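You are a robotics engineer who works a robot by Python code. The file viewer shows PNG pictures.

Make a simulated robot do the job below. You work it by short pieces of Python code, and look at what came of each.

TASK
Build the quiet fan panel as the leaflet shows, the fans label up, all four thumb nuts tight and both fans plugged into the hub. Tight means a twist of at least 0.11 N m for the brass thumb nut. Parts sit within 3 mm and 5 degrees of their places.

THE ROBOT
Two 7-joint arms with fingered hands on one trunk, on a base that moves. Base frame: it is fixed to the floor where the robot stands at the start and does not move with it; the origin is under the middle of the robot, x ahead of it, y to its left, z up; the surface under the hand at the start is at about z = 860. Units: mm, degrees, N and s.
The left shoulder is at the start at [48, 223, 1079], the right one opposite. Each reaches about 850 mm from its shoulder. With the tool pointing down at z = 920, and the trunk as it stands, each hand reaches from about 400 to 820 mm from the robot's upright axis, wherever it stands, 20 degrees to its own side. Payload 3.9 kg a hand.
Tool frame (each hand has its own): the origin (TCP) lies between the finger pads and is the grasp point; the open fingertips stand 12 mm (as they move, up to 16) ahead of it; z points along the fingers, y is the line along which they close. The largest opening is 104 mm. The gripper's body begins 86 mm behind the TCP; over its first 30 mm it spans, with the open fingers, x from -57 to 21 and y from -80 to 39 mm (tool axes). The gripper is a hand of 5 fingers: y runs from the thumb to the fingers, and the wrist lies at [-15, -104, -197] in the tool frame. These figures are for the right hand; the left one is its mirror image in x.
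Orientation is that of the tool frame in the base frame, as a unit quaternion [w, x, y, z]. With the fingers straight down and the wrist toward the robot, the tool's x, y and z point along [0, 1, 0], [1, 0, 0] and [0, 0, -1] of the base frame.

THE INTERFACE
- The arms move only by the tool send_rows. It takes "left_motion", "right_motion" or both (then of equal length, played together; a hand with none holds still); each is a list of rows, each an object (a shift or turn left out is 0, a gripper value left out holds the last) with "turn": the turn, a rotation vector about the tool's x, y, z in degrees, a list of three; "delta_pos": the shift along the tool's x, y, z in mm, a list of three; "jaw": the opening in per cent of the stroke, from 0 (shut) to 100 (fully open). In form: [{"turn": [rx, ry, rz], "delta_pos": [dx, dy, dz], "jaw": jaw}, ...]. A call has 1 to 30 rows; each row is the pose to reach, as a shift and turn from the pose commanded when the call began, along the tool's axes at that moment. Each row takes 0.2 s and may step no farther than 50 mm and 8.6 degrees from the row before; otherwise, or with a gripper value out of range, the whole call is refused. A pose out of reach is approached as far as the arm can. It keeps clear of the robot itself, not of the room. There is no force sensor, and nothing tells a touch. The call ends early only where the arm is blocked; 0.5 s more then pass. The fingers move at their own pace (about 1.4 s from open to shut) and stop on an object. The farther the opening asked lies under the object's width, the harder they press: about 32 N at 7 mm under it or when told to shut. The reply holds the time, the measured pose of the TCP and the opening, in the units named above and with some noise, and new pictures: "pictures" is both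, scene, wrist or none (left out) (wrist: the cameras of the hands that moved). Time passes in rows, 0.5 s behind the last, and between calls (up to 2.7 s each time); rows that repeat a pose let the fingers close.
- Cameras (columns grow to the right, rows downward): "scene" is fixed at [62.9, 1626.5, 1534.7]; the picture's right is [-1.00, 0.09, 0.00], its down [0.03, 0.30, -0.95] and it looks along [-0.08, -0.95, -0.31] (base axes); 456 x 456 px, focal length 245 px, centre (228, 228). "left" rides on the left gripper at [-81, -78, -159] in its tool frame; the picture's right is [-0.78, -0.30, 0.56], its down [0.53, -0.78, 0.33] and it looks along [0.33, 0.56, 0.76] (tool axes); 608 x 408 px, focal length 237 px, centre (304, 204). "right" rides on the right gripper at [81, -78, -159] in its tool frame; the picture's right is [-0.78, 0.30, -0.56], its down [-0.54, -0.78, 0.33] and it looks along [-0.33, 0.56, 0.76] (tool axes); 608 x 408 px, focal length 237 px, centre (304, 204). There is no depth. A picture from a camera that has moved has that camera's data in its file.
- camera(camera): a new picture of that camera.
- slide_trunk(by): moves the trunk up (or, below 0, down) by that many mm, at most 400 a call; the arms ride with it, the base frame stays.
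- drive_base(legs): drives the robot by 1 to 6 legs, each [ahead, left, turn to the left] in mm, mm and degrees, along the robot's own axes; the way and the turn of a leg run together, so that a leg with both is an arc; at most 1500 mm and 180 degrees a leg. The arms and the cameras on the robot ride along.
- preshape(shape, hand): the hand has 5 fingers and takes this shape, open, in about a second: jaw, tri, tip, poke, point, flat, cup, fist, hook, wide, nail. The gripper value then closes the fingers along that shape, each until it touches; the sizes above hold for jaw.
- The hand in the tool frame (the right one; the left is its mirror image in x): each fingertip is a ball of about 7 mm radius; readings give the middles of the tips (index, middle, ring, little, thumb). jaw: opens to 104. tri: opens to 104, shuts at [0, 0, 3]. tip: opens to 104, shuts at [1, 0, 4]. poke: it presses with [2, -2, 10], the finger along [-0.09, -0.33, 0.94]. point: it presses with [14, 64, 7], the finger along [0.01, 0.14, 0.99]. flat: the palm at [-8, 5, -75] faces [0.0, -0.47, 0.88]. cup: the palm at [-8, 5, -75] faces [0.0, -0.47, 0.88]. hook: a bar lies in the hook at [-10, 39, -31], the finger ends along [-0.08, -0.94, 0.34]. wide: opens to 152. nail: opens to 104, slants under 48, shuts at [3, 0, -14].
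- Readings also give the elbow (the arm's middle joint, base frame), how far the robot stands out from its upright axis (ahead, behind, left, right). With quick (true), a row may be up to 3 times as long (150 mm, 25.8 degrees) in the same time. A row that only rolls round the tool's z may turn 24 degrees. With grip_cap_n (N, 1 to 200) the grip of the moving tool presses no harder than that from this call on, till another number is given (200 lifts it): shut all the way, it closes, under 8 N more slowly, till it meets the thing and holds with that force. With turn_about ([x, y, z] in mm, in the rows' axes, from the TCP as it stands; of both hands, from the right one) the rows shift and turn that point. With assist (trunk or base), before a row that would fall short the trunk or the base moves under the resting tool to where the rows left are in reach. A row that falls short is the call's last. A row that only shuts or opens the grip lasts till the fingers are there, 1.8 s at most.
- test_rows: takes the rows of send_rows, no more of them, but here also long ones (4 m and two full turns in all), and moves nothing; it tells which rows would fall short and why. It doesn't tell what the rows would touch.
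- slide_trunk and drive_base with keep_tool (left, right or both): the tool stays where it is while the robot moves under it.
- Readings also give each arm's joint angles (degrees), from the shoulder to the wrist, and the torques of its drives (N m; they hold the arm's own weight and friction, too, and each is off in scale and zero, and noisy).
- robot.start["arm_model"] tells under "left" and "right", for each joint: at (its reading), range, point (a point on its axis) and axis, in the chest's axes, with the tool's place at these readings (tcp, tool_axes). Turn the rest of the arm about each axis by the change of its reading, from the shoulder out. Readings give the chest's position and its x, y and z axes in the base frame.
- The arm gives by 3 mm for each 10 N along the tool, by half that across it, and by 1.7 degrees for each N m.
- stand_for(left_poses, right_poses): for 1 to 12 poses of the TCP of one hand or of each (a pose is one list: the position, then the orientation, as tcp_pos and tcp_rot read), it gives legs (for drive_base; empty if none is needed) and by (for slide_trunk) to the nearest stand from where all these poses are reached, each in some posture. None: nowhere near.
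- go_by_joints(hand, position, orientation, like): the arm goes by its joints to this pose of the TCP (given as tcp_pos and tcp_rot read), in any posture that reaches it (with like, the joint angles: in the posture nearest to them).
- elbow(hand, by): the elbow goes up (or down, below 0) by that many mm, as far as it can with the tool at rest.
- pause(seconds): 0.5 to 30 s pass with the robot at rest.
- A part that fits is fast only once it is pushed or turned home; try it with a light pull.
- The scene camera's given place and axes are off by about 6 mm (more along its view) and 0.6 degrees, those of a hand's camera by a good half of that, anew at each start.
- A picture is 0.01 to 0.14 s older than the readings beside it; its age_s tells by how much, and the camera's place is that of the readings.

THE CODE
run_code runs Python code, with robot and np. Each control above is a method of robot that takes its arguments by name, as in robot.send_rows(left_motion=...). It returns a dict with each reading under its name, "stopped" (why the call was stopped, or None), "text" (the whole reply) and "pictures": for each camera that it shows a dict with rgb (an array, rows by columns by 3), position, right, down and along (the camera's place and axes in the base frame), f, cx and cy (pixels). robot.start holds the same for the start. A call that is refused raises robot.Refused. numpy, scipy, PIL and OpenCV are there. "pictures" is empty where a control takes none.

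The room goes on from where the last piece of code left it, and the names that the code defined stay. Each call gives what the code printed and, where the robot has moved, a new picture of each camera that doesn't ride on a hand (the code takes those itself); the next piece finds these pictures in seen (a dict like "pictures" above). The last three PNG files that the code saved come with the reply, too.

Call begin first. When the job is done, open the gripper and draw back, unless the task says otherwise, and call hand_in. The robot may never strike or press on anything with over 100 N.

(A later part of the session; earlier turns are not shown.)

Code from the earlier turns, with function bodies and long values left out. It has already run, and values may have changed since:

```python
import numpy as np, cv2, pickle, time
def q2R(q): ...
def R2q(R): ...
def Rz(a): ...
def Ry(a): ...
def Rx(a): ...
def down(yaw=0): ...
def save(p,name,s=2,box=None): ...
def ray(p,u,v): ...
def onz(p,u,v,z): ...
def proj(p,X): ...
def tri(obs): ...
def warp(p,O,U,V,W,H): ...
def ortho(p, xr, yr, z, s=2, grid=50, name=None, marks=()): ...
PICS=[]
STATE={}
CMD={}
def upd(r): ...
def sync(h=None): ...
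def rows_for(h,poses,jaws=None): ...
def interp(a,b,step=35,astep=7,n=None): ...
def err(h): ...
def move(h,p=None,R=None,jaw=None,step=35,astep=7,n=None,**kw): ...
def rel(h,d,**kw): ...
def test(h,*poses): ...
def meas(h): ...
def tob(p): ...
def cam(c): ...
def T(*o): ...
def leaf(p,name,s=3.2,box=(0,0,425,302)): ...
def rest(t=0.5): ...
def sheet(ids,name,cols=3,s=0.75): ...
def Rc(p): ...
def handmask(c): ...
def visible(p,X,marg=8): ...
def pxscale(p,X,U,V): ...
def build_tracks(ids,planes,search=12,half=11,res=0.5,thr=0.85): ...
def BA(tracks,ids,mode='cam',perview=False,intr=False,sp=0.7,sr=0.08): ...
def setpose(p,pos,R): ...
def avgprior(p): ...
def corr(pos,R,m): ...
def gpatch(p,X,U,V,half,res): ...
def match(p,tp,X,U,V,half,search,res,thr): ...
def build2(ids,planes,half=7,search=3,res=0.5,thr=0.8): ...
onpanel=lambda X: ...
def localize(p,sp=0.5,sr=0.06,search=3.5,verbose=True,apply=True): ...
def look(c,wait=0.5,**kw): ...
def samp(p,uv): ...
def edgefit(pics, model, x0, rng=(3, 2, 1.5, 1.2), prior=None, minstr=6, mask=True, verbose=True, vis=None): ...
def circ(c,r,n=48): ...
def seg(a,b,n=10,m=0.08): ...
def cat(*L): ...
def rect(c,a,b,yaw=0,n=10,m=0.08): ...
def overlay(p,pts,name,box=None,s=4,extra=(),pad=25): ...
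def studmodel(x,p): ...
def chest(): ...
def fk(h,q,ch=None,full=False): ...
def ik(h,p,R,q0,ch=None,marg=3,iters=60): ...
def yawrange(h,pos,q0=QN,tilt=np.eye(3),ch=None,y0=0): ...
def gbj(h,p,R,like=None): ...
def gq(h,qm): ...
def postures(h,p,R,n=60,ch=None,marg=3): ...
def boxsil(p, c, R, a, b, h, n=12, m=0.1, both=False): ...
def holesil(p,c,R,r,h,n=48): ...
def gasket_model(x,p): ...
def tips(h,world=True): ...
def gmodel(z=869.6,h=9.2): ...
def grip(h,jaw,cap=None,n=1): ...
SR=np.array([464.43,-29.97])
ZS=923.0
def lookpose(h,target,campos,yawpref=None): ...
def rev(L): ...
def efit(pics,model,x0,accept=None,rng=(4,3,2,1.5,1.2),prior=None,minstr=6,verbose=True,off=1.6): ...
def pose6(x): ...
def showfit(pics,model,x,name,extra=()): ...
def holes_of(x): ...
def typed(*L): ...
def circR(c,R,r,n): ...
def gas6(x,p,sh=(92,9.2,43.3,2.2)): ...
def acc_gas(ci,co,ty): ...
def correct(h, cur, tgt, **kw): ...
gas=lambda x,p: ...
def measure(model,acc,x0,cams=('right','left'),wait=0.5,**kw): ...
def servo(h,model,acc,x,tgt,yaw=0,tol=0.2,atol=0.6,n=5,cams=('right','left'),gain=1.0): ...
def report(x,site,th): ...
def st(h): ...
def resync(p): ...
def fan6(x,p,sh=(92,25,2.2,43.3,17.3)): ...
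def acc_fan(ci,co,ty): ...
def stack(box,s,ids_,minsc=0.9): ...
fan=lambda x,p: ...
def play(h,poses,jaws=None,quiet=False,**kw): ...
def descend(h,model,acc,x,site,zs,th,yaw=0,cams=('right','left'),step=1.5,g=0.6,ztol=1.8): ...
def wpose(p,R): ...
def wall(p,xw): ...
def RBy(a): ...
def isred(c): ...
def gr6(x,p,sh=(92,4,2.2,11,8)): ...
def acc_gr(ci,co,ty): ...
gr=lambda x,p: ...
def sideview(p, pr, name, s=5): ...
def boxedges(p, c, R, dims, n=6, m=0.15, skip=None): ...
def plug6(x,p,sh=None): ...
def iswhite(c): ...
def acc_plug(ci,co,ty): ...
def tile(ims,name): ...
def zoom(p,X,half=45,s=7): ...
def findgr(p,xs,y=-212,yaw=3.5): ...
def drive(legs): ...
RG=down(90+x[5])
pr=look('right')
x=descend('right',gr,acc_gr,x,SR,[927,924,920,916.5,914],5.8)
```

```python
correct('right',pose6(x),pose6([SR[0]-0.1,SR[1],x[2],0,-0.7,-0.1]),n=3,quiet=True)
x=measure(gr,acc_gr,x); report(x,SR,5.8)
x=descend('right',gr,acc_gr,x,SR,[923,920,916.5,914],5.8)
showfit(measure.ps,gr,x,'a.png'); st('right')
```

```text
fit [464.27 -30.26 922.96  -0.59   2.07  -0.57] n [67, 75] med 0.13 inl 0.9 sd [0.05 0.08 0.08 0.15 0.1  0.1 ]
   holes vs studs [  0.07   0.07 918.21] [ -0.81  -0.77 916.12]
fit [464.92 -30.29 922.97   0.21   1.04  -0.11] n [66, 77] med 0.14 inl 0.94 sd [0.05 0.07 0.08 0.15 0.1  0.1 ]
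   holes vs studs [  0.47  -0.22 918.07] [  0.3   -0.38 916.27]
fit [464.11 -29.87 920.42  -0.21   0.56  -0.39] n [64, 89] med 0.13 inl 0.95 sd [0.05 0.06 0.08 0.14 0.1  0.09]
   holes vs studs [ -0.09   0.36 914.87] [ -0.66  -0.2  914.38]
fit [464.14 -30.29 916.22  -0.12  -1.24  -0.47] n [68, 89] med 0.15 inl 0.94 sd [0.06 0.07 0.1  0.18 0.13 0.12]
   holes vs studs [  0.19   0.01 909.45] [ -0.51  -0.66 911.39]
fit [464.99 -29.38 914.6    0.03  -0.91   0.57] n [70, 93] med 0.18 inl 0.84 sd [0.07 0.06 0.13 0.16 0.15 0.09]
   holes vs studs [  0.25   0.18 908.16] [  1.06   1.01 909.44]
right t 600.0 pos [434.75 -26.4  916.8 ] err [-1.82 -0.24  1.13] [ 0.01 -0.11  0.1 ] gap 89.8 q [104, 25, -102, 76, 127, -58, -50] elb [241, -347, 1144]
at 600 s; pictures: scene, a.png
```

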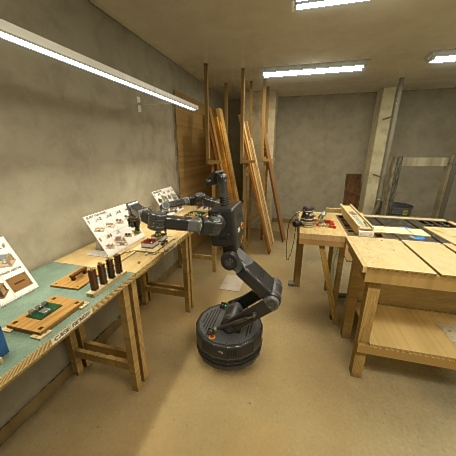

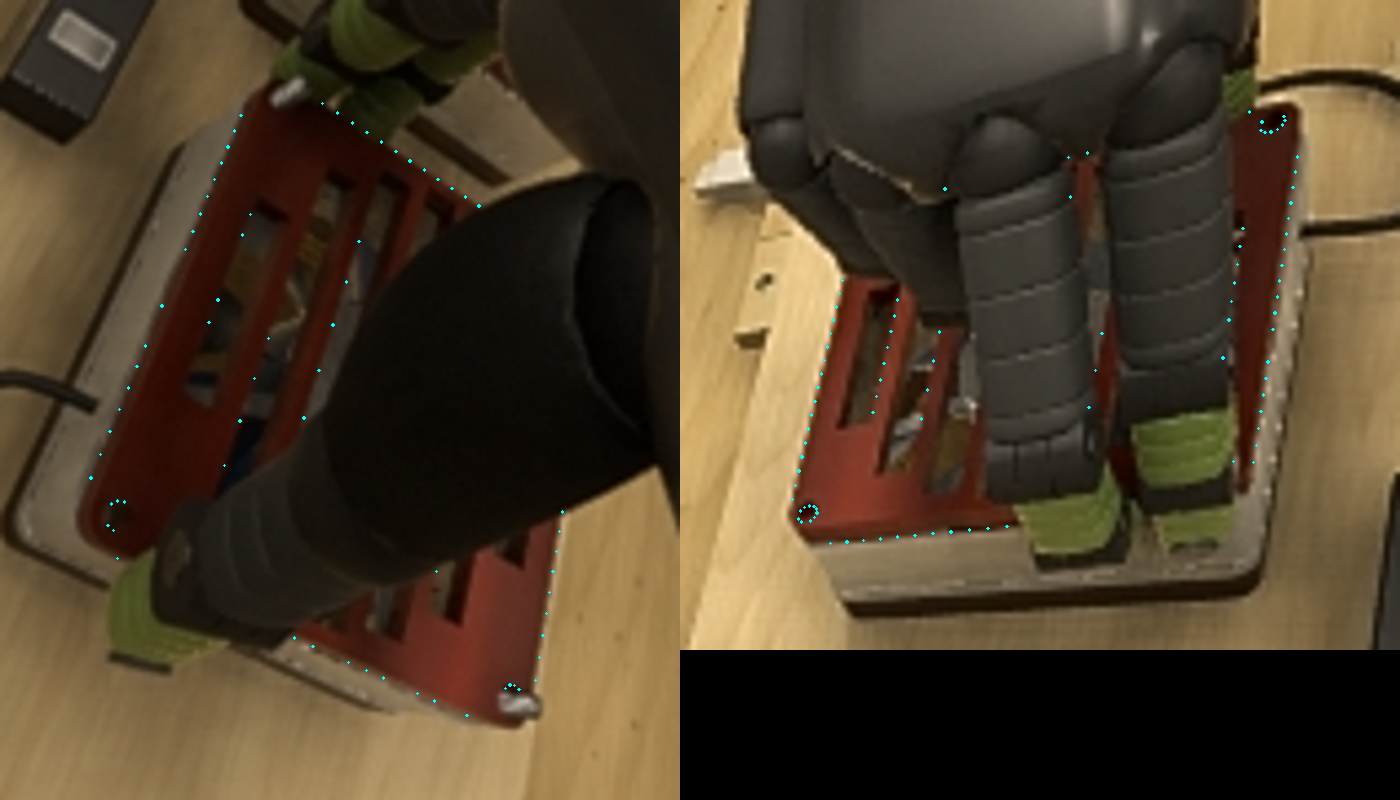

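```python
grip('right',96)
rel('right',[0,0,60],step=10)
x=measure(gr,acc_gr,[*SR,913.3,0,0,0]); report(x,SR,5.8); showfit(measure.ps,gr,x,'a.png')
ims=[]
for q,X in[(PICS[264],(430,-331,866)),(PICS[255],(548,-177,866)),(PICS[197],(395,350,866)),(PICS[116],(548,-177,866)),(PICS[229],(548,-177,866)),(PICS[120],(548,-177,866))]:
    if visible(q,np.array(X,float)): ims.append(zoom(q,X,20,8))
tile(ims,'b.png')
```

```text
right t 601.7 pos [434.77 -26.18 916.8 ] err [-1.8  -0.02  1.13] [ 0.01 -0.11  0.21] gap 96.8 q [104, 25, -102, 76, 127, -58, -50] elb [241, -347, 1144]
   tips [[8.2, 53.9, 3.9], [-8.1, 57.1, 4.4], [-24.0, -7.7, -58.4], [-36.2, -7.9, -61.7], [-0.2, -58.2, 2.1]]
right t 603.8 pos [436.26 -25.   976.  ] err [-0.31  1.16  0.33] [ 0.01 -0.11  0.21] gap 96.8 q [111, 25, -100, 75, 131, -64, -48] elb [237, -345, 1171]
fit [464.85 -29.52 913.28   0.11   0.18   0.11] n [80, 113] med 0.16 inl 0.94 sd [0.05 0.07 0.09 0.14 0.14 0.09]
   holes vs studs [  0.32   0.38 907.69] [  0.48   0.54 907.26]
at 604 s; pictures: scene, a.png, b.png
```

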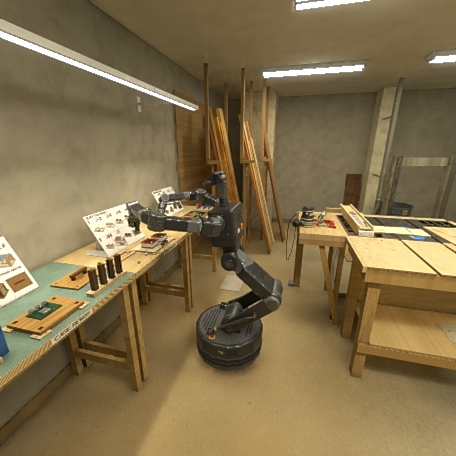

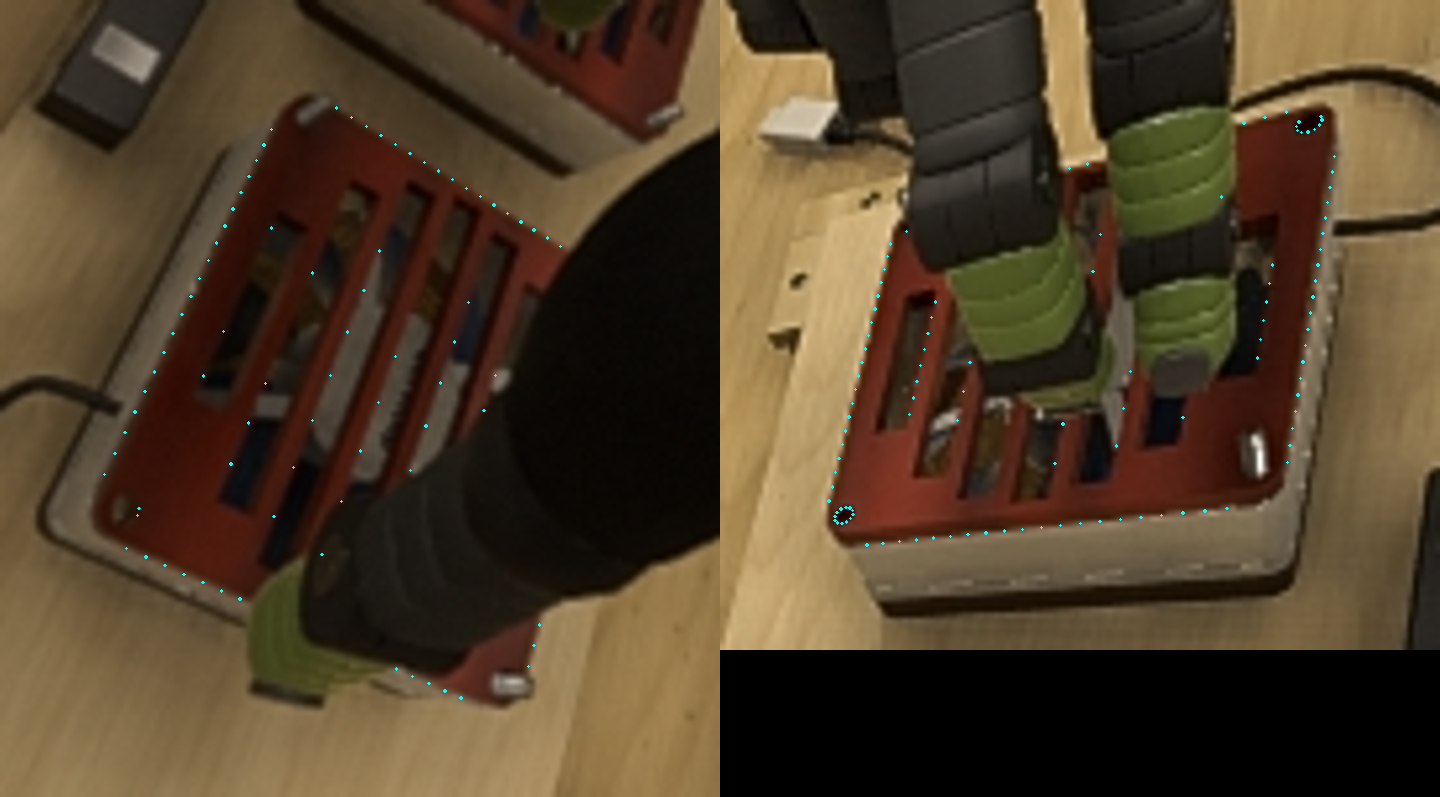

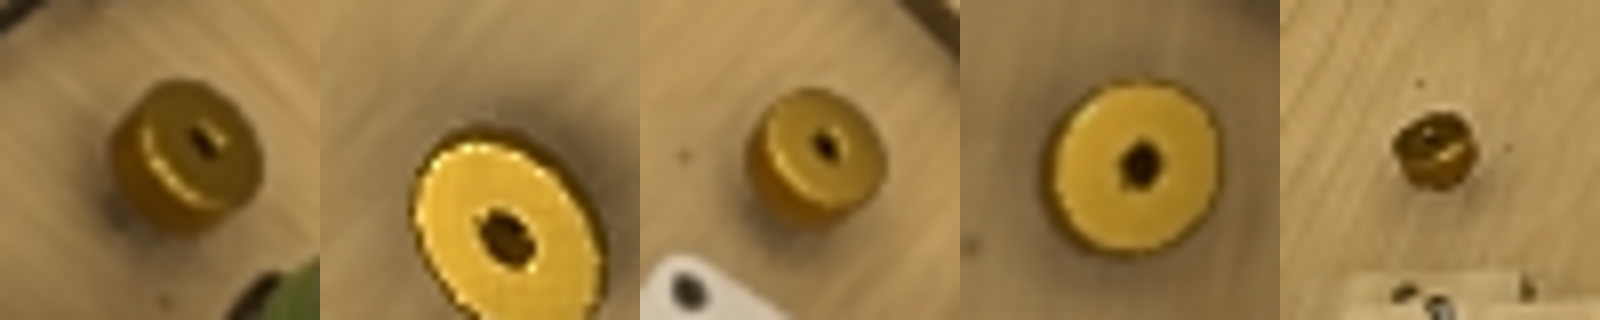

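```python
NS=(9.0,9.0,2.0)
def nut5(x,p,sh=None):
    # x: centre of the top face, tilt about x and y
    c=np.array(x[:3]);R=Rx(x[3])@Ry(x[4]); r,h,rh=x[5:8] if len(x)>5 else (sh or NS)
    cam_=R.T@(p['position']-c); d=np.hypot(cam_[0],cam_[1]); a0=np.arctan2(cam_[1],cam_[0]); b=np.arccos(min(0.999,r/max(d,r)))
    def arc(a1,a2,z,n,rr=r):
        a=np.linspace(a1,a2,n); return c+np.c_[rr*np.cos(a),rr*np.sin(a),z+0*a]@R.T,np.c_[-np.sin(a),np.cos(a),0*a]@R.T
    pt=lambda a,z:c+R@[r*np.cos(a),r*np.sin(a),z]
    return typed((arc(a0+b+.1,a0+2*np.pi-b-.1,0,20),0),(arc(a0-b+.1,a0+b-.1,-h,18),0),(seg(pt(a0+b,-h),pt(a0+b,0),4,.2),0),(seg(pt(a0-b,0),pt(a0-b,-h),4,.2),0),(rev(arc(0,2*np.pi*11/12,0,12,rh)),1))
def isbrass(c): return (c[...,2]<0.36*c[...,0])&(c[...,1]>0.52*c[...,0])&(c[...,1]<0.98*c[...,0])&(c[...,0]>45)
def acc_nut(ci,co,ty): return isbrass(ci)&np.where(ty==0,~isbrass(co),co[...,0]<ci[...,0]-25)
def allviews(X,ids_=None,minsc=0.8,n=12):
    L=[p for p in PICS[2:] if p['cam']!='scene' and 'Rt' in p and (ids_ is None or p['id'] in ids_) and visible(p,np.array(X,float),20) and pxscale(p,np.array(X,float),np.array([1,0,0.]),np.array([0,1,0.]))>minsc]
    return L[::max(1,len(L)//n)]
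NUT=[]
for X in[(548,-177),(431,-332),(395,350),(628,421)]:
    vs=allviews([*X,869],minsc=0.55)
    v=efit(vs,lambda v,p:nut5([v[0],v[1],v[2],0,0,*v[3:]],p),[*X,869.4,9,9,2],acc_nut,rng=(5,3,2,1.5,1),prior=[9,9,3,2,2,1],off=1.4)
    NUT.append(v)
    if X[0]==548: showfit([vs[0],vs[-1]],lambda v,p:nut5([v[0],v[1],v[2],0,0,*v[3:]],p),v,'a.png')
```

```text
fit [ 548.65 -177.87  872.03    8.82    7.3     1.9 ] n [58, 57, 58, 37, 57, 55, 56, 58, 53, 52, 50, 57, 58] med 0.14 inl 0.91 sd [0.03 0.02 0.05 0.02 0.09 0.04]
fit [ 429.71 -330.26  872.67    8.7     7.43    1.77] n [12, 17, 44, 29, 57, 47, 54, 34, 37, 52, 51, 51, 56, 53, 51] med 0.15 inl 0.91 sd [0.03 0.09 0.09 0.02 0.08 0.04]
fit [390.17 352.37 872.36   8.17  10.52  -8.19] n [55, 45, 38, 41, 51, 48, 45, 38, 41, 5, 11, 12, 12, 11, 56] med 0.15 inl 0.9 sd [0.02 0.04 0.28 0.02 0.43 0.03]
fit [625.01 421.15 871.46   8.91   7.64   2.04] n [4, 53, 39, 10, 58] med 0.19 inl 0.88 sd [0.06 0.07 0.2  0.06 0.37 0.11]
at 604 s; pictures: a.png
```

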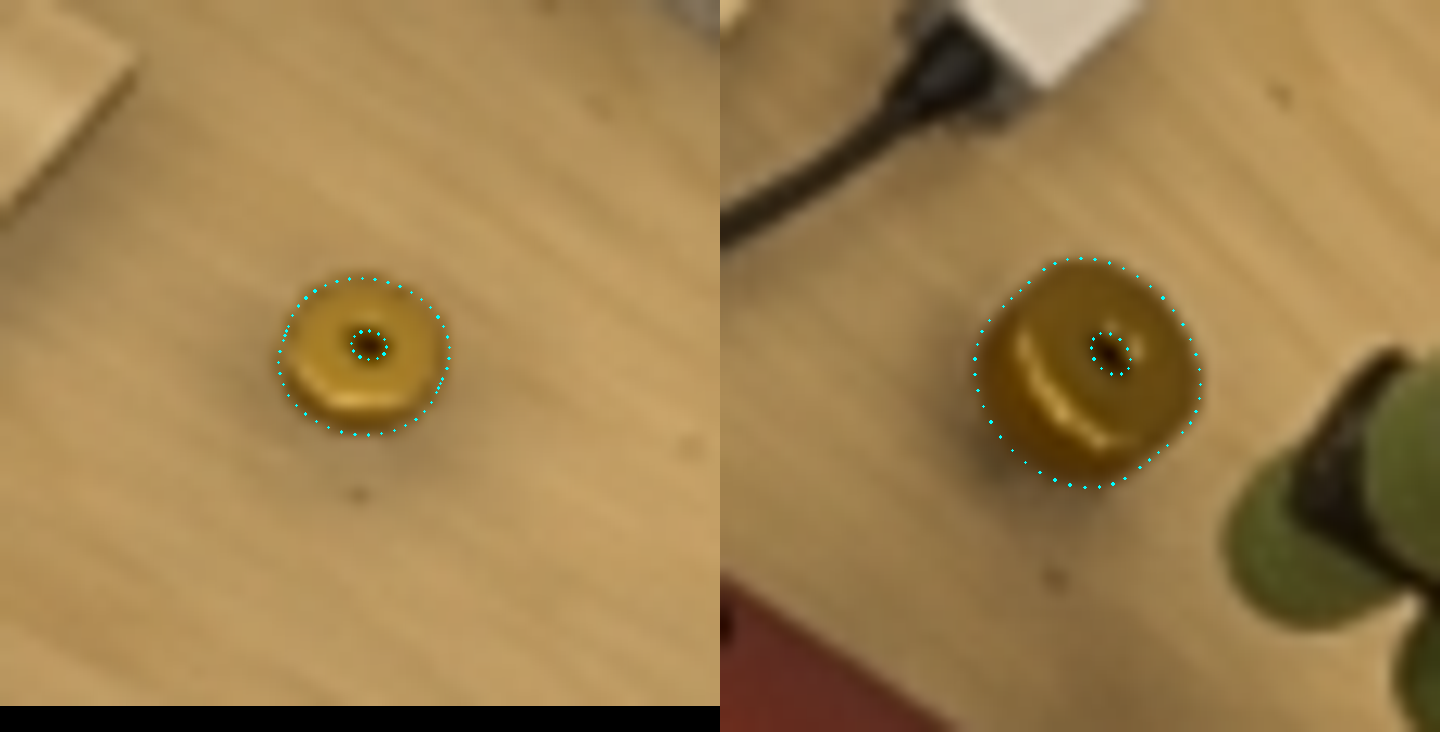

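```python
NS=(8.9,7.6,1.9)
N1=np.array([548.65,-177.87])
move('right',[520,-170,975],down(30))
move('right',[*N1,930],down(-15))
for j in(0,12,17,30):
    grip('right',j,200,n=2); rest(); print(j,tips('right',False)[[0,1,4]].tolist(),STATE['right_finger_gap'])
move('left',[500,80,1000],Rx(-25)@down(-55))
move('right',[*N1,895],down(-15),step=10)
pr=look('right'); pl=look('left',0); resync(pr)
sideview(pl,pr,'a.png'); tile([zoom(pr,pr['pt'],60,6)],'b.png')
v=efit([pr,pl],lambda v,p:nut5([*v,0,0],p),[*N1,872.3],acc_nut,off=1.4); print(pr['pt'])
```

```text
right t 607.2 pos [ 519.4  -167.45  975.1 ] err [-0.6   2.55  0.1 ] [0.19 0.18 0.3 ] gap 96.8 q [126, 35, -124, 82, 110, -42, 10] elb [183, -400, 1227]
right t 609.0 pos [ 547.65 -176.96  929.7 ] err [-1.    0.91 -0.3 ] [0.07 0.25 0.28] gap 96.8 q [119, 26, -123, 81, 78, -58, 75] elb [218, -356, 1208]
right t 614.8 pos [ 547.41 -177.16  929.6 ] err [-1.24  0.71 -0.4 ] [-0.08  0.08  0.38] gap 21.2 q [119, 26, -123, 81, 78, -58, 75] elb [218, -356, 1208]
   tips [[7.4, 50.0, 6.1], [-8.5, 4.0, 4.2], [-24.7, -6.7, -54.9], [-36.9, -7.3, -62.2], [1.2, -2.2, 3.3]]
0 [[7.7, 37.2, 7.2], [-11.0, -11.4, -4.4], [5.6, 22.7, -11.7]] 19.2
right t 617.3 pos [ 547.41 -177.16  929.6 ] err [-1.24  0.71 -0.4 ] [-0.08  0.08  0.38] gap 14.2 q [119, 26, -123, 81, 78, -58, 75] elb [218, -356, 1208]
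   tips [[7.0, 14.0, 3.8], [-8.4, 12.7, 3.5], [-24.7, -7.6, -54.9], [-36.2, -7.6, -61.9], [0.1, -12.6, 2.0]]
12 [[7.0, 14.0, 3.8], [-9.6, 14.2, 4.0], [-0.2, -13.4, 3.4]] 14.7
right t 618.4 pos [ 547.41 -177.16  929.6 ] err [-1.24  0.71 -0.4 ] [-0.08  0.08  0.38] gap 17.9 q [119, 26, -123, 81, 78, -58, 75] elb [218, -356, 1208]
   tips [[8.8, 16.4, 4.0], [-8.1, 15.6, 4.4], [-24.7, -7.6, -54.9], [-36.7, -8.3, -62.3], [-0.6, -15.8, 3.1]]
17 [[8.8, 16.4, 4.0], [-8.1, 15.6, 4.4], [-0.6, -15.8, 3.1]] 18.3
right t 619.9 pos [ 547.41 -177.16  929.6 ] err [-1.24  0.71 -0.4 ] [-0.08  0.08  0.38] gap 31.8 q [119, 26, -123, 81, 78, -58, 75] elb [218, -356, 1208]
   tips [[8.0, 22.7, 4.1], [-7.4, 23.0, 4.2], [-24.7, -7.6, -54.9], [-36.7, -8.3, -62.3], [0.2, -23.6, 3.5]]
30 [[8.0, 22.7, 4.1], [-7.4, 23.0, 4.2], [0.2, -23.6, 3.5]] 31.8
left t 622.5 pos [500.78  79.58 999.5 ] err [ 0.78 -0.42 -0.5 ] [-0.   -0.28 -0.11] gap 0.1 q [99, 41, -87, 80, 126, -44, -25] elb [203, 421, 1114]
right t 623.7 pos [ 548.29 -177.26  894.3 ] err [-0.36  0.61 -0.7 ] [-0.08  0.08  0.38] gap 31.8 q [116, 26, -123, 81, 74, -56, 78] elb [227, -357, 1190]
pic 296 loc 27 / 36 med 0.18 corr [ 0.21  0.62 -0.55 -0.07  0.03 -0.08]
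pic 297 loc 65 / 65 med 0.1 corr [-0.52 -0.21 -0.09  0.09 -0.03 -0.03]
fit [ 549.03 -178.54  870.97] n [51, 47] med 0.17 inl 0.91 sd [0.13 0.21 0.35]
[ 547.35 -177.09  894.71]
at 624 s; pictures: scene, a.png, b.png
```

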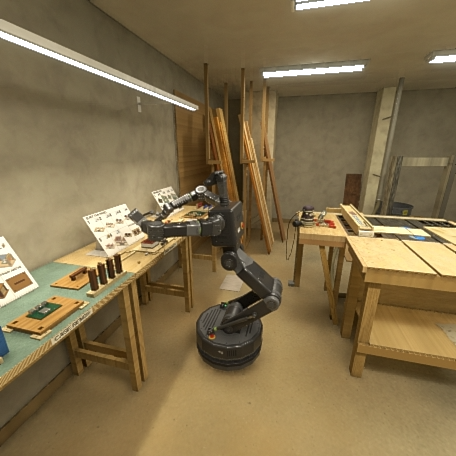

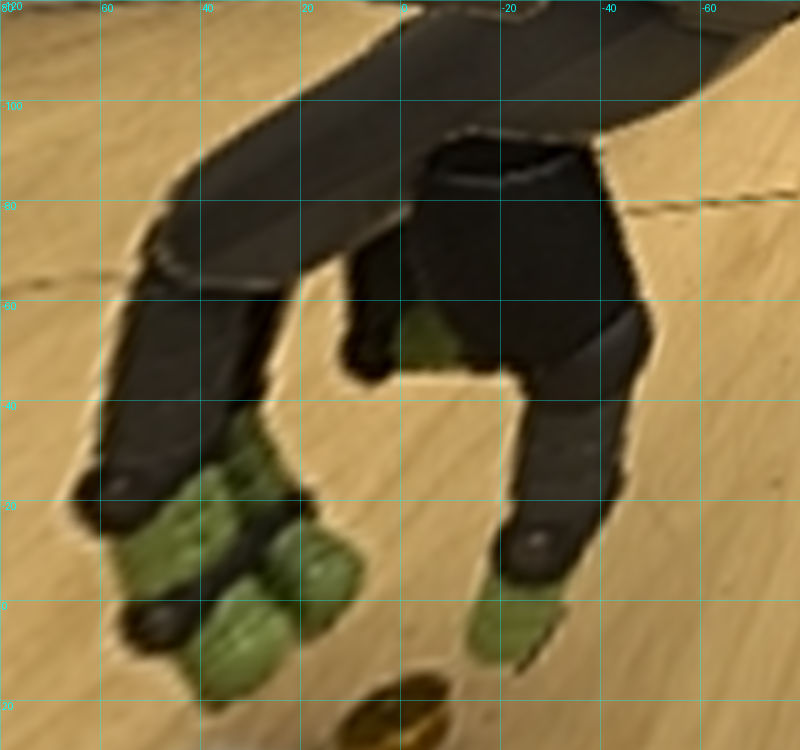

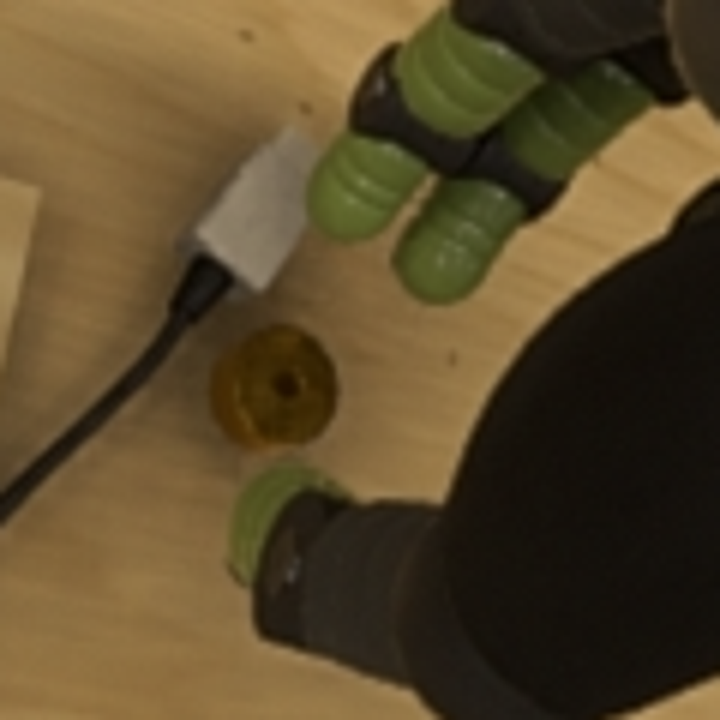

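```python
def tool(h,d): return CMD[h][1]@np.array(d,float)
N1=np.array([548.8,-178.1])
move('right',np.r_[N1,872.9]-tool('right',[0,1.1,0]),step=5)
grip('right',17); rest()
grip('right',0,12); rest(0.8)
print(tips('right',False)[[0,1,4]].tolist())
rel('right',[0,0,25],step=6)
pr=look('right'); pl=look('left',0); print(tips('right',False)[[0,1,4]].tolist())
v=efit([pr,pl],nut5,[*(pr['pt']+tool('right',[0,1.1,0.5])),0,0],acc_nut,off=1.4,prior=[5,5,5,5,5]); print(pr['Rt'].T@(v[:3]-pr['pt']))
showfit([pr,pl],nut5,v,'a.png')
```

```text
right t 625.6 pos [ 550.29 -177.49  881.  ] err [2.56 0.33 8.1 ] [ 0.28 -0.87 -0.11] gap 31.4 q [114, 27, -123, 81, 71, -55, 80] elb [228, -355, 1179]
right t 626.8 pos [ 550.1  -177.56  879.9 ] err [2.37 0.26 7.  ] [ 0.11 -0.71 -0.11] gap 14.8 q [114, 26, -123, 81, 71, -55, 80] elb [227, -353, 1177]
   tips [[7.4, 11.0, 1.8], [-9.2, 7.8, 0.6], [-24.6, -7.7, -56.4], [-35.8, -7.8, -64.5], [0.5, -7.9, 1.1]]
right t 628.5 pos [ 551.04 -178.07  881.1 ] err [ 3.3  -0.25  8.2 ] [ 0.11 -0.71 -0.11] gap 2.2 q [114, 26, -123, 81, 71, -55, 80] elb [229, -357, 1181]
   tips [[9.4, 5.7, 3.3], [-9.4, 10.4, 3.8], [-25.1, -7.2, -56.6], [-36.1, -8.5, -63.4], [0.3, -5.8, 1.9]]
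[[7.8, 4.9, 4.1], [-8.8, 10.0, 4.6], [0.3, -5.8, 1.9]]
right t 630.7 pos [ 549.17 -178.22  898.9 ] err [ 1.44 -0.4   1.  ] [-0.    0.01 -0.21] gap 0.2 q [116, 27, -122, 81, 73, -58, 77] elb [226, -359, 1187]
pic 298 loc 31 / 39 med 0.23 corr [ 0.1  -0.   -0.36 -0.04  0.01 -0.03]
pic 299 loc 61 / 64 med 0.09 corr [ 0.79 -0.02 -0.18  0.02  0.07  0.05]
[[8.0, 6.1, 3.7], [-8.2, 10.4, 5.4], [0.0, -8.1, 2.0]]
fit [ 549.48 -176.1   887.27  -31.24   35.29] n [15, 36] med 0.18 inl 0.88 sd [0.23 0.32 0.4  3.02 1.63]
[ 2.84  0.83 11.46]
at 631 s; pictures: scene, a.png
```

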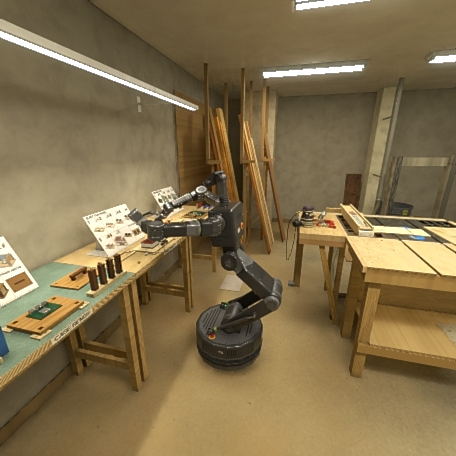

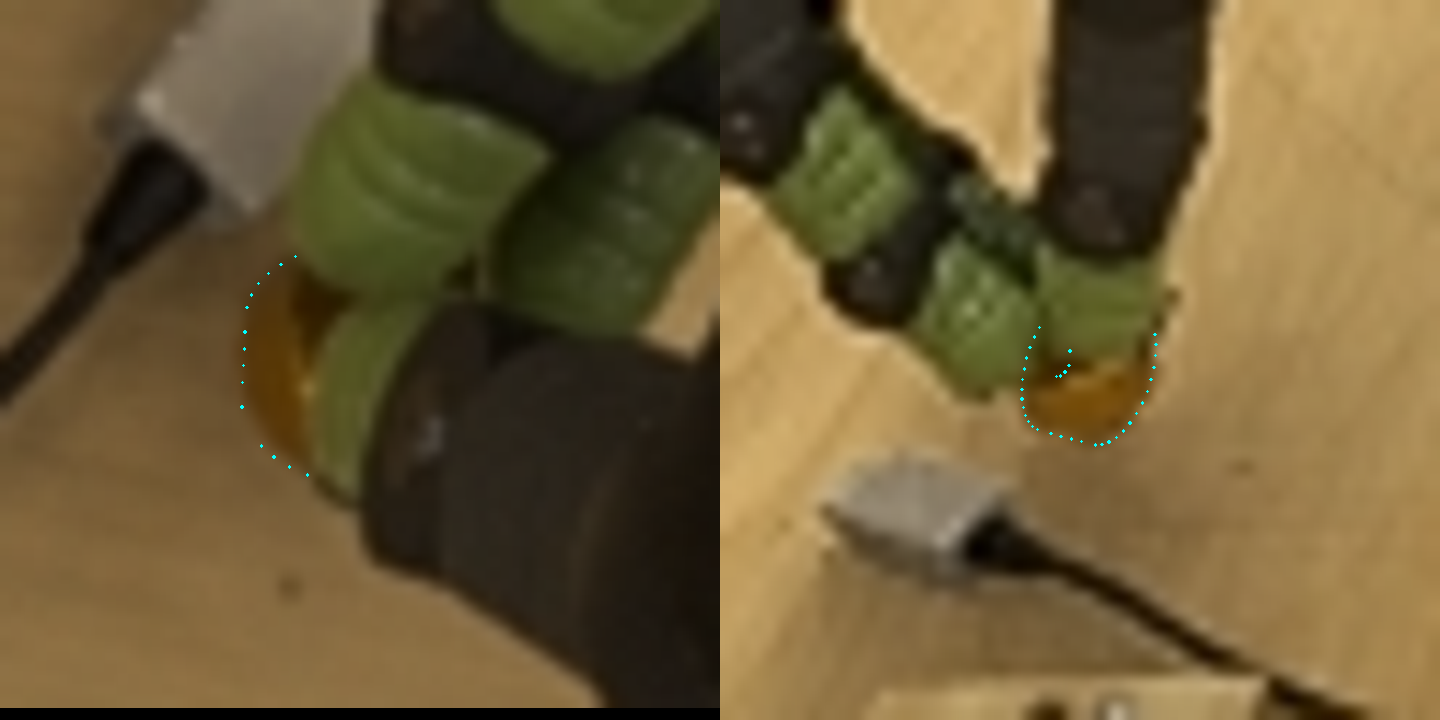

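```python
pr=look('right'); pl=look('left',0); print(pr['pt'],tips('right',False).tolist())
ex=[tips('right')]
tile([overlay(q,circ([548.8,-178.1,872.4],8.9)[0],None,tuple(int(v) for v in np.r_[proj(q,pr['pt'])-h,proj(q,pr['pt'])+h]),350/h,extra=ex) for q,h in((pr,70),(pl,40))],'a.png')
save(PICS[297],'b.png')
```

```text
pic 300 loc 29 / 38 med 0.24 corr [ 0.16  0.11 -0.41 -0.04 -0.01 -0.03]
pic 301 loc 63 / 65 med 0.09 corr [ 0.72 -0.01 -0.2   0.02  0.08  0.05]
[ 547.97 -178.55  898.56] [[8.0, 6.1, 3.7], [-8.2, 10.4, 5.4], [-25.0, -4.9, -64.2], [-36.5, -5.1, -70.0], [0.0, -8.1, 2.0]]
at 632 s; pictures: scene, a.png, b.png
```

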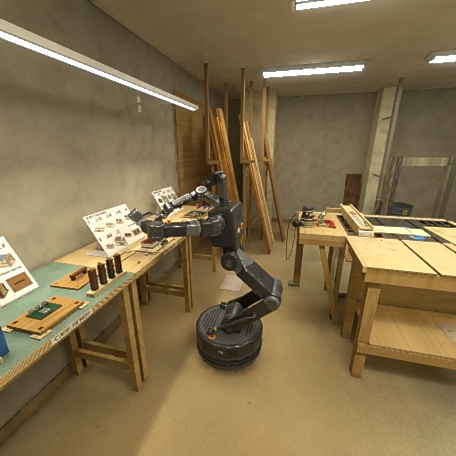

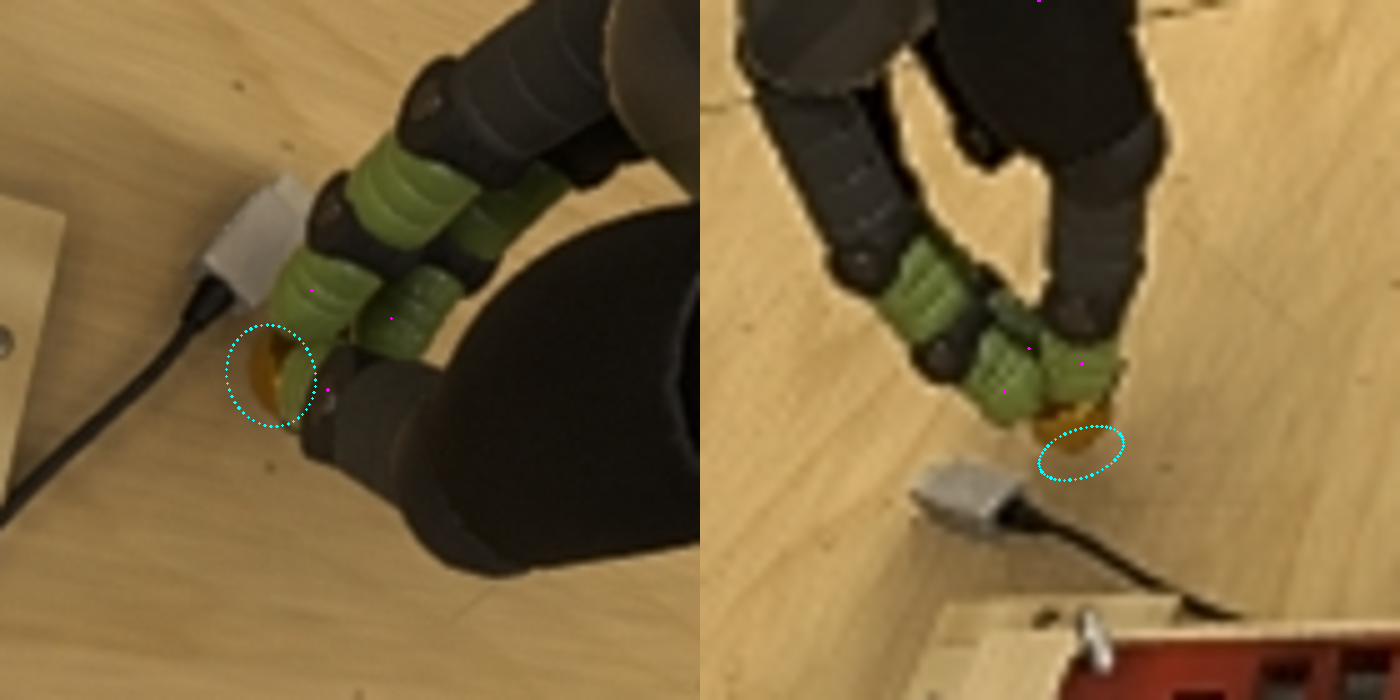

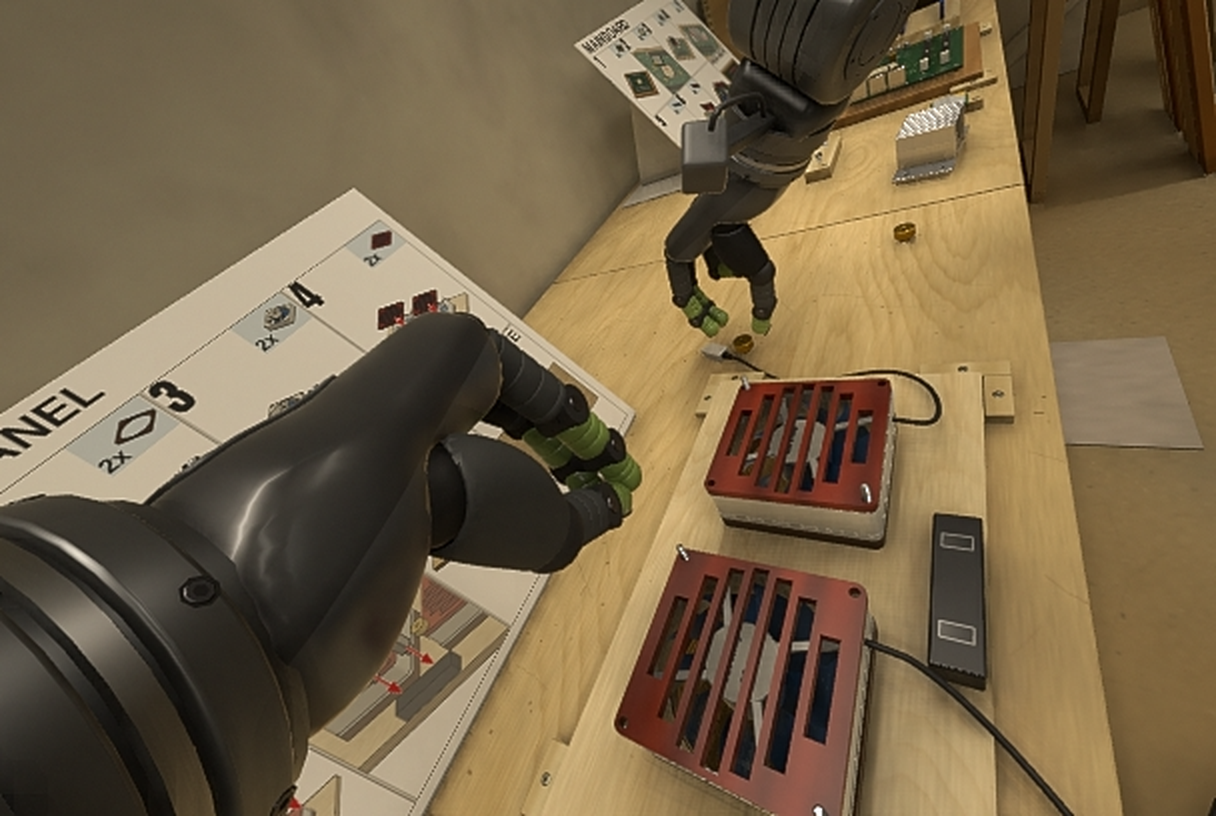

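```python
rel('right',[0,0,-8],step=3); pl=look('left'); i1=zoom(pl,[548,-178,875],35,8)
rel('right',[0,0,-5.5],step=2); pl=look('left'); i2=zoom(pl,[548,-178,875],35,8); print(tips('right',False)[[0,1,4]].tolist())
tile([i1,i2],'a.png')
```

```text
right t 632.7 pos [ 548.06 -176.92  889.8 ] err [ 0.33  0.9  -0.1 ] [-0.    0.01 -0.11] gap 0.2 q [115, 27, -122, 82, 72, -57, 78] elb [225, -360, 1185]
pic 302 loc 62 / 67 med 0.1 corr [ 0.7   0.06 -0.23  0.03  0.08  0.05]
right t 634.1 pos [ 547.33 -177.83  883.8 ] err [-0.41 -0.   -0.6 ] [-0.    0.01 -0.11] gap 0.2 q [114, 27, -122, 81, 72, -57, 79] elb [228, -360, 1181]
pic 303 loc 62 / 67 med 0.09 corr [ 0.69  0.04 -0.23  0.03  0.09  0.05]
[[8.0, 6.1, 3.7], [-8.2, 10.4, 5.4], [0.0, -8.1, 2.0]]
at 635 s; pictures: scene, a.png
```

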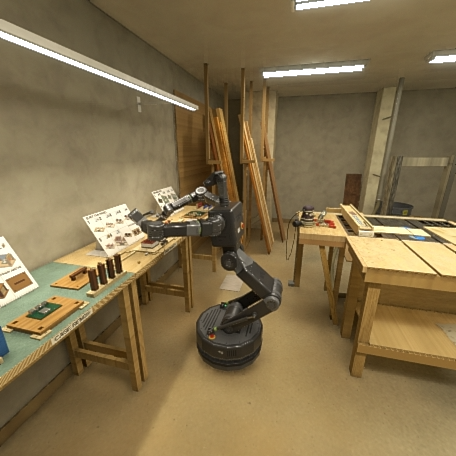

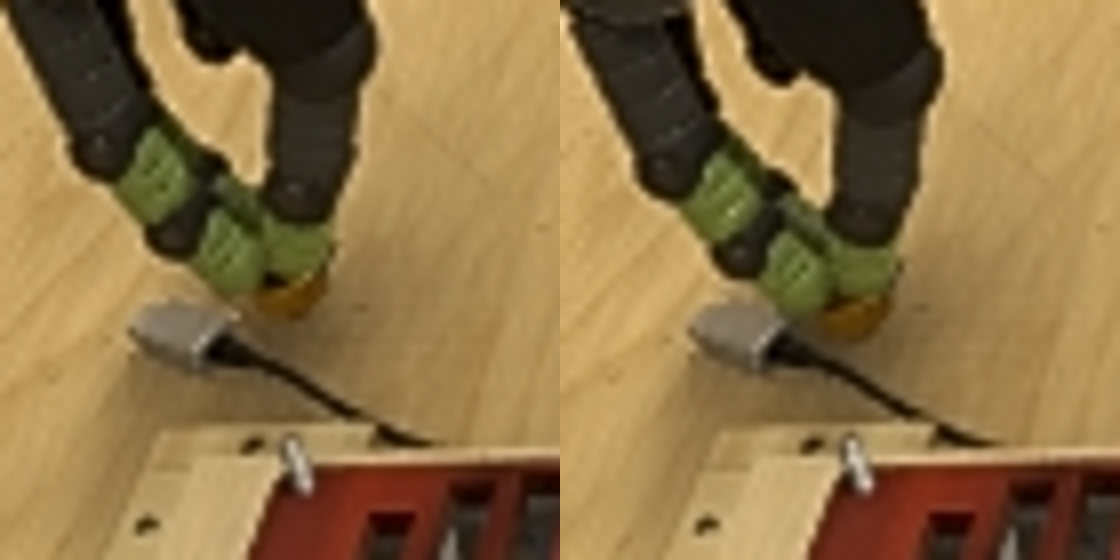

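```python
rel('right',[0,0,-2.5],step=1.5); pl=look('left'); i1=zoom(pl,[548,-178,875],35,6)
grip('right',35,200); pl=look('left'); pr=look('right',0); i2=zoom(pl,[548,-178,875],35,6); i3=zoom(pr,[548,-178,875],50,4.2); print(tips('right',False)[[0,1,4]].tolist())
tile([i1,i2,i3],'a.png')
```

```text
right t 635.1 pos [ 547.66 -178.45  883.3 ] err [-0.07 -0.63  1.4 ] [-0.    0.01 -0.21] gap 0.2 q [114, 27, -122, 81, 72, -57, 79] elb [226, -359, 1181]
pic 304 loc 62 / 67 med 0.1 corr [ 0.73  0.04 -0.2   0.03  0.08  0.05]
right t 636.8 pos [ 547.59 -178.26  883.1 ] err [-0.14 -0.44  1.2 ] [-0.    0.01 -0.11] gap 38.0 q [114, 27, -122, 81, 72, -57, 79] elb [226, -359, 1181]
   tips [[8.1, 26.1, 4.3], [-7.9, 25.9, 3.7], [-25.2, -7.0, -56.9], [-37.1, -7.4, -61.9], [-0.7, -26.7, 2.2]]
pic 305 loc 63 / 67 med 0.09 corr [ 0.69  0.03 -0.24  0.03  0.09  0.05]
pic 306 loc 26 / 31 med 0.2 corr [-0.21  0.09  0.15 -0.02  0.01 -0.05]
[[8.1, 26.1, 4.3], [-7.9, 25.9, 3.7], [-0.7, -26.7, 2.2]]
at 637 s; pictures: scene, a.png
```

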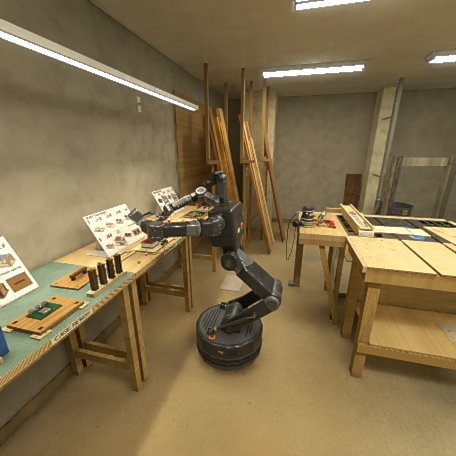

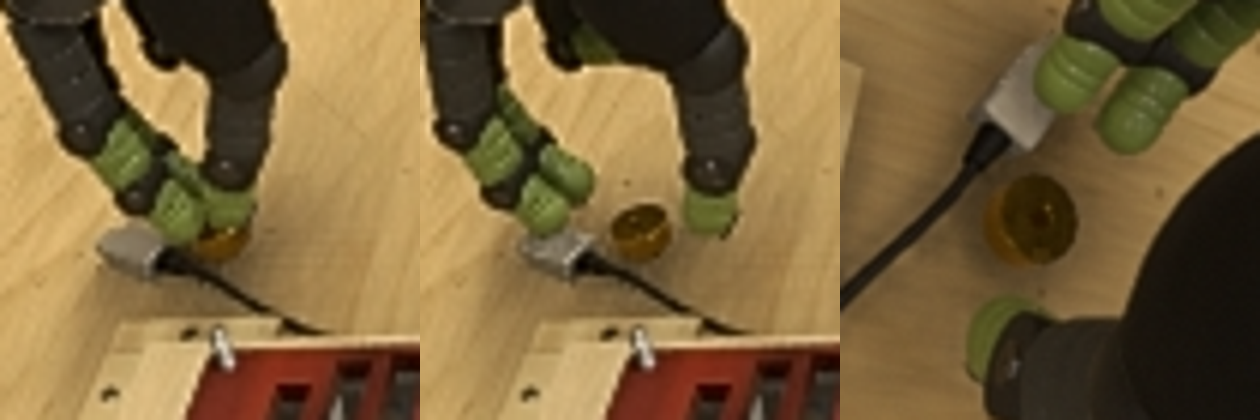

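```python
v=efit([pr,pl],lambda v,p:nut5([*v,0,0],p),[*N1,872.3],acc_nut,off=1.4)
ims=[]
for k in range(4):
    rel('right',[0,0,-2.3],step=1.2,quiet=True); rest()
    e,a=err('right'); print(meas('right')[0],e,a,tips('right',False)[[0,1,4]].tolist(),STATE['right_finger_gap'],STATE['right_joint torques'])
    pl=look('left',0,verbose=False); ims.append(zoom(pl,[548,-178,880],35,5))
    if e[2]>3.5: break
tile(ims,'a.png')
```

```text
fit [ 547.64 -178.38  870.71] n [41, 48] med 0.22 inl 0.96 sd [0.15 0.24 0.38]
[ 547.79 -176.17  881.5 ] [0.05 1.65 1.9 ] [ 0.09 -0.23 -0.11] [[9.2, 24.7, 3.7], [-7.9, 25.9, 3.7], [-0.7, -26.7, 2.2]] 38.1 [16.19, -0.5, 5.17, -1.84, -0.43, -0.06, 0.11]
[ 547.59 -175.92  881.4 ] [-0.14  1.9   4.1 ] [ 0.03 -0.64 -0.21] [[7.8, 24.6, 4.1], [-7.9, 25.9, 3.7], [-0.7, -26.7, 2.2]] 37.5 [13.83, -0.05, 3.8, -0.89, -0.05, -0.29, 0.07]
at 640 s; pictures: scene, a.png
```

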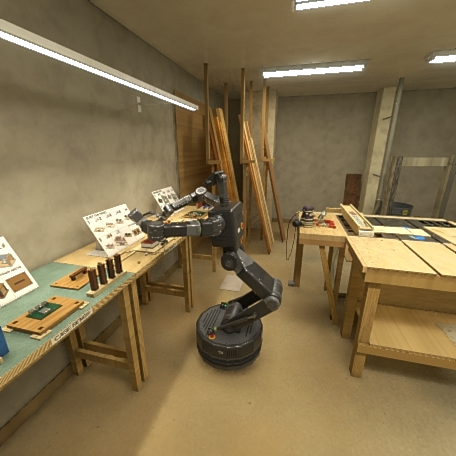

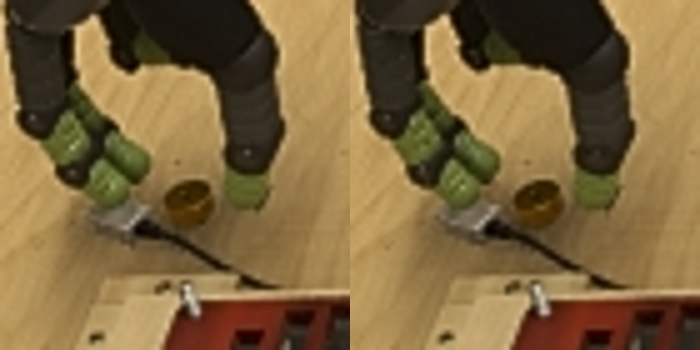

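```python
rel('right',[0,0,25])
st('right'); st('left')
pl=look('left'); pr=look('right')
save(pl,'l.png'); save(pr,'r.png')
import inspect
```

```text
right t 640.4 pos [ 546.55 -177.15  902.8 ] err [-1.18  0.67  0.5 ] [ 0.08 -0.07 -0.21] gap 37.5 q [115, 27, -122, 81, 73, -58, 77] elb [224, -357, 1192]
right t 640.4 pos [ 546.55 -177.15  902.8 ] err [-1.18  0.67  0.5 ] [ 0.08 -0.07 -0.21] gap 37.5 q [115, 27, -122, 81, 73, -58, 77] elb [224, -357, 1192]
left t 640.4 pos [ 501.24   80.38 1000.5 ] err [1.24 0.38 0.5 ] [ 0.05 -0.1  -0.03] gap 0.1 q [99, 41, -88, 79, 126, -44, -26] elb [204, 422, 1118]
pic 309 loc 60 / 64 med 0.11 corr [ 0.81  0.45 -0.42  0.02  0.07  0.06]
pic 310 loc 32 / 39 med 0.19 corr [-0.07 -0.37 -0.25 -0.06  0.05 -0.1 ]
at 641 s; pictures: scene, l.png, r.png
```

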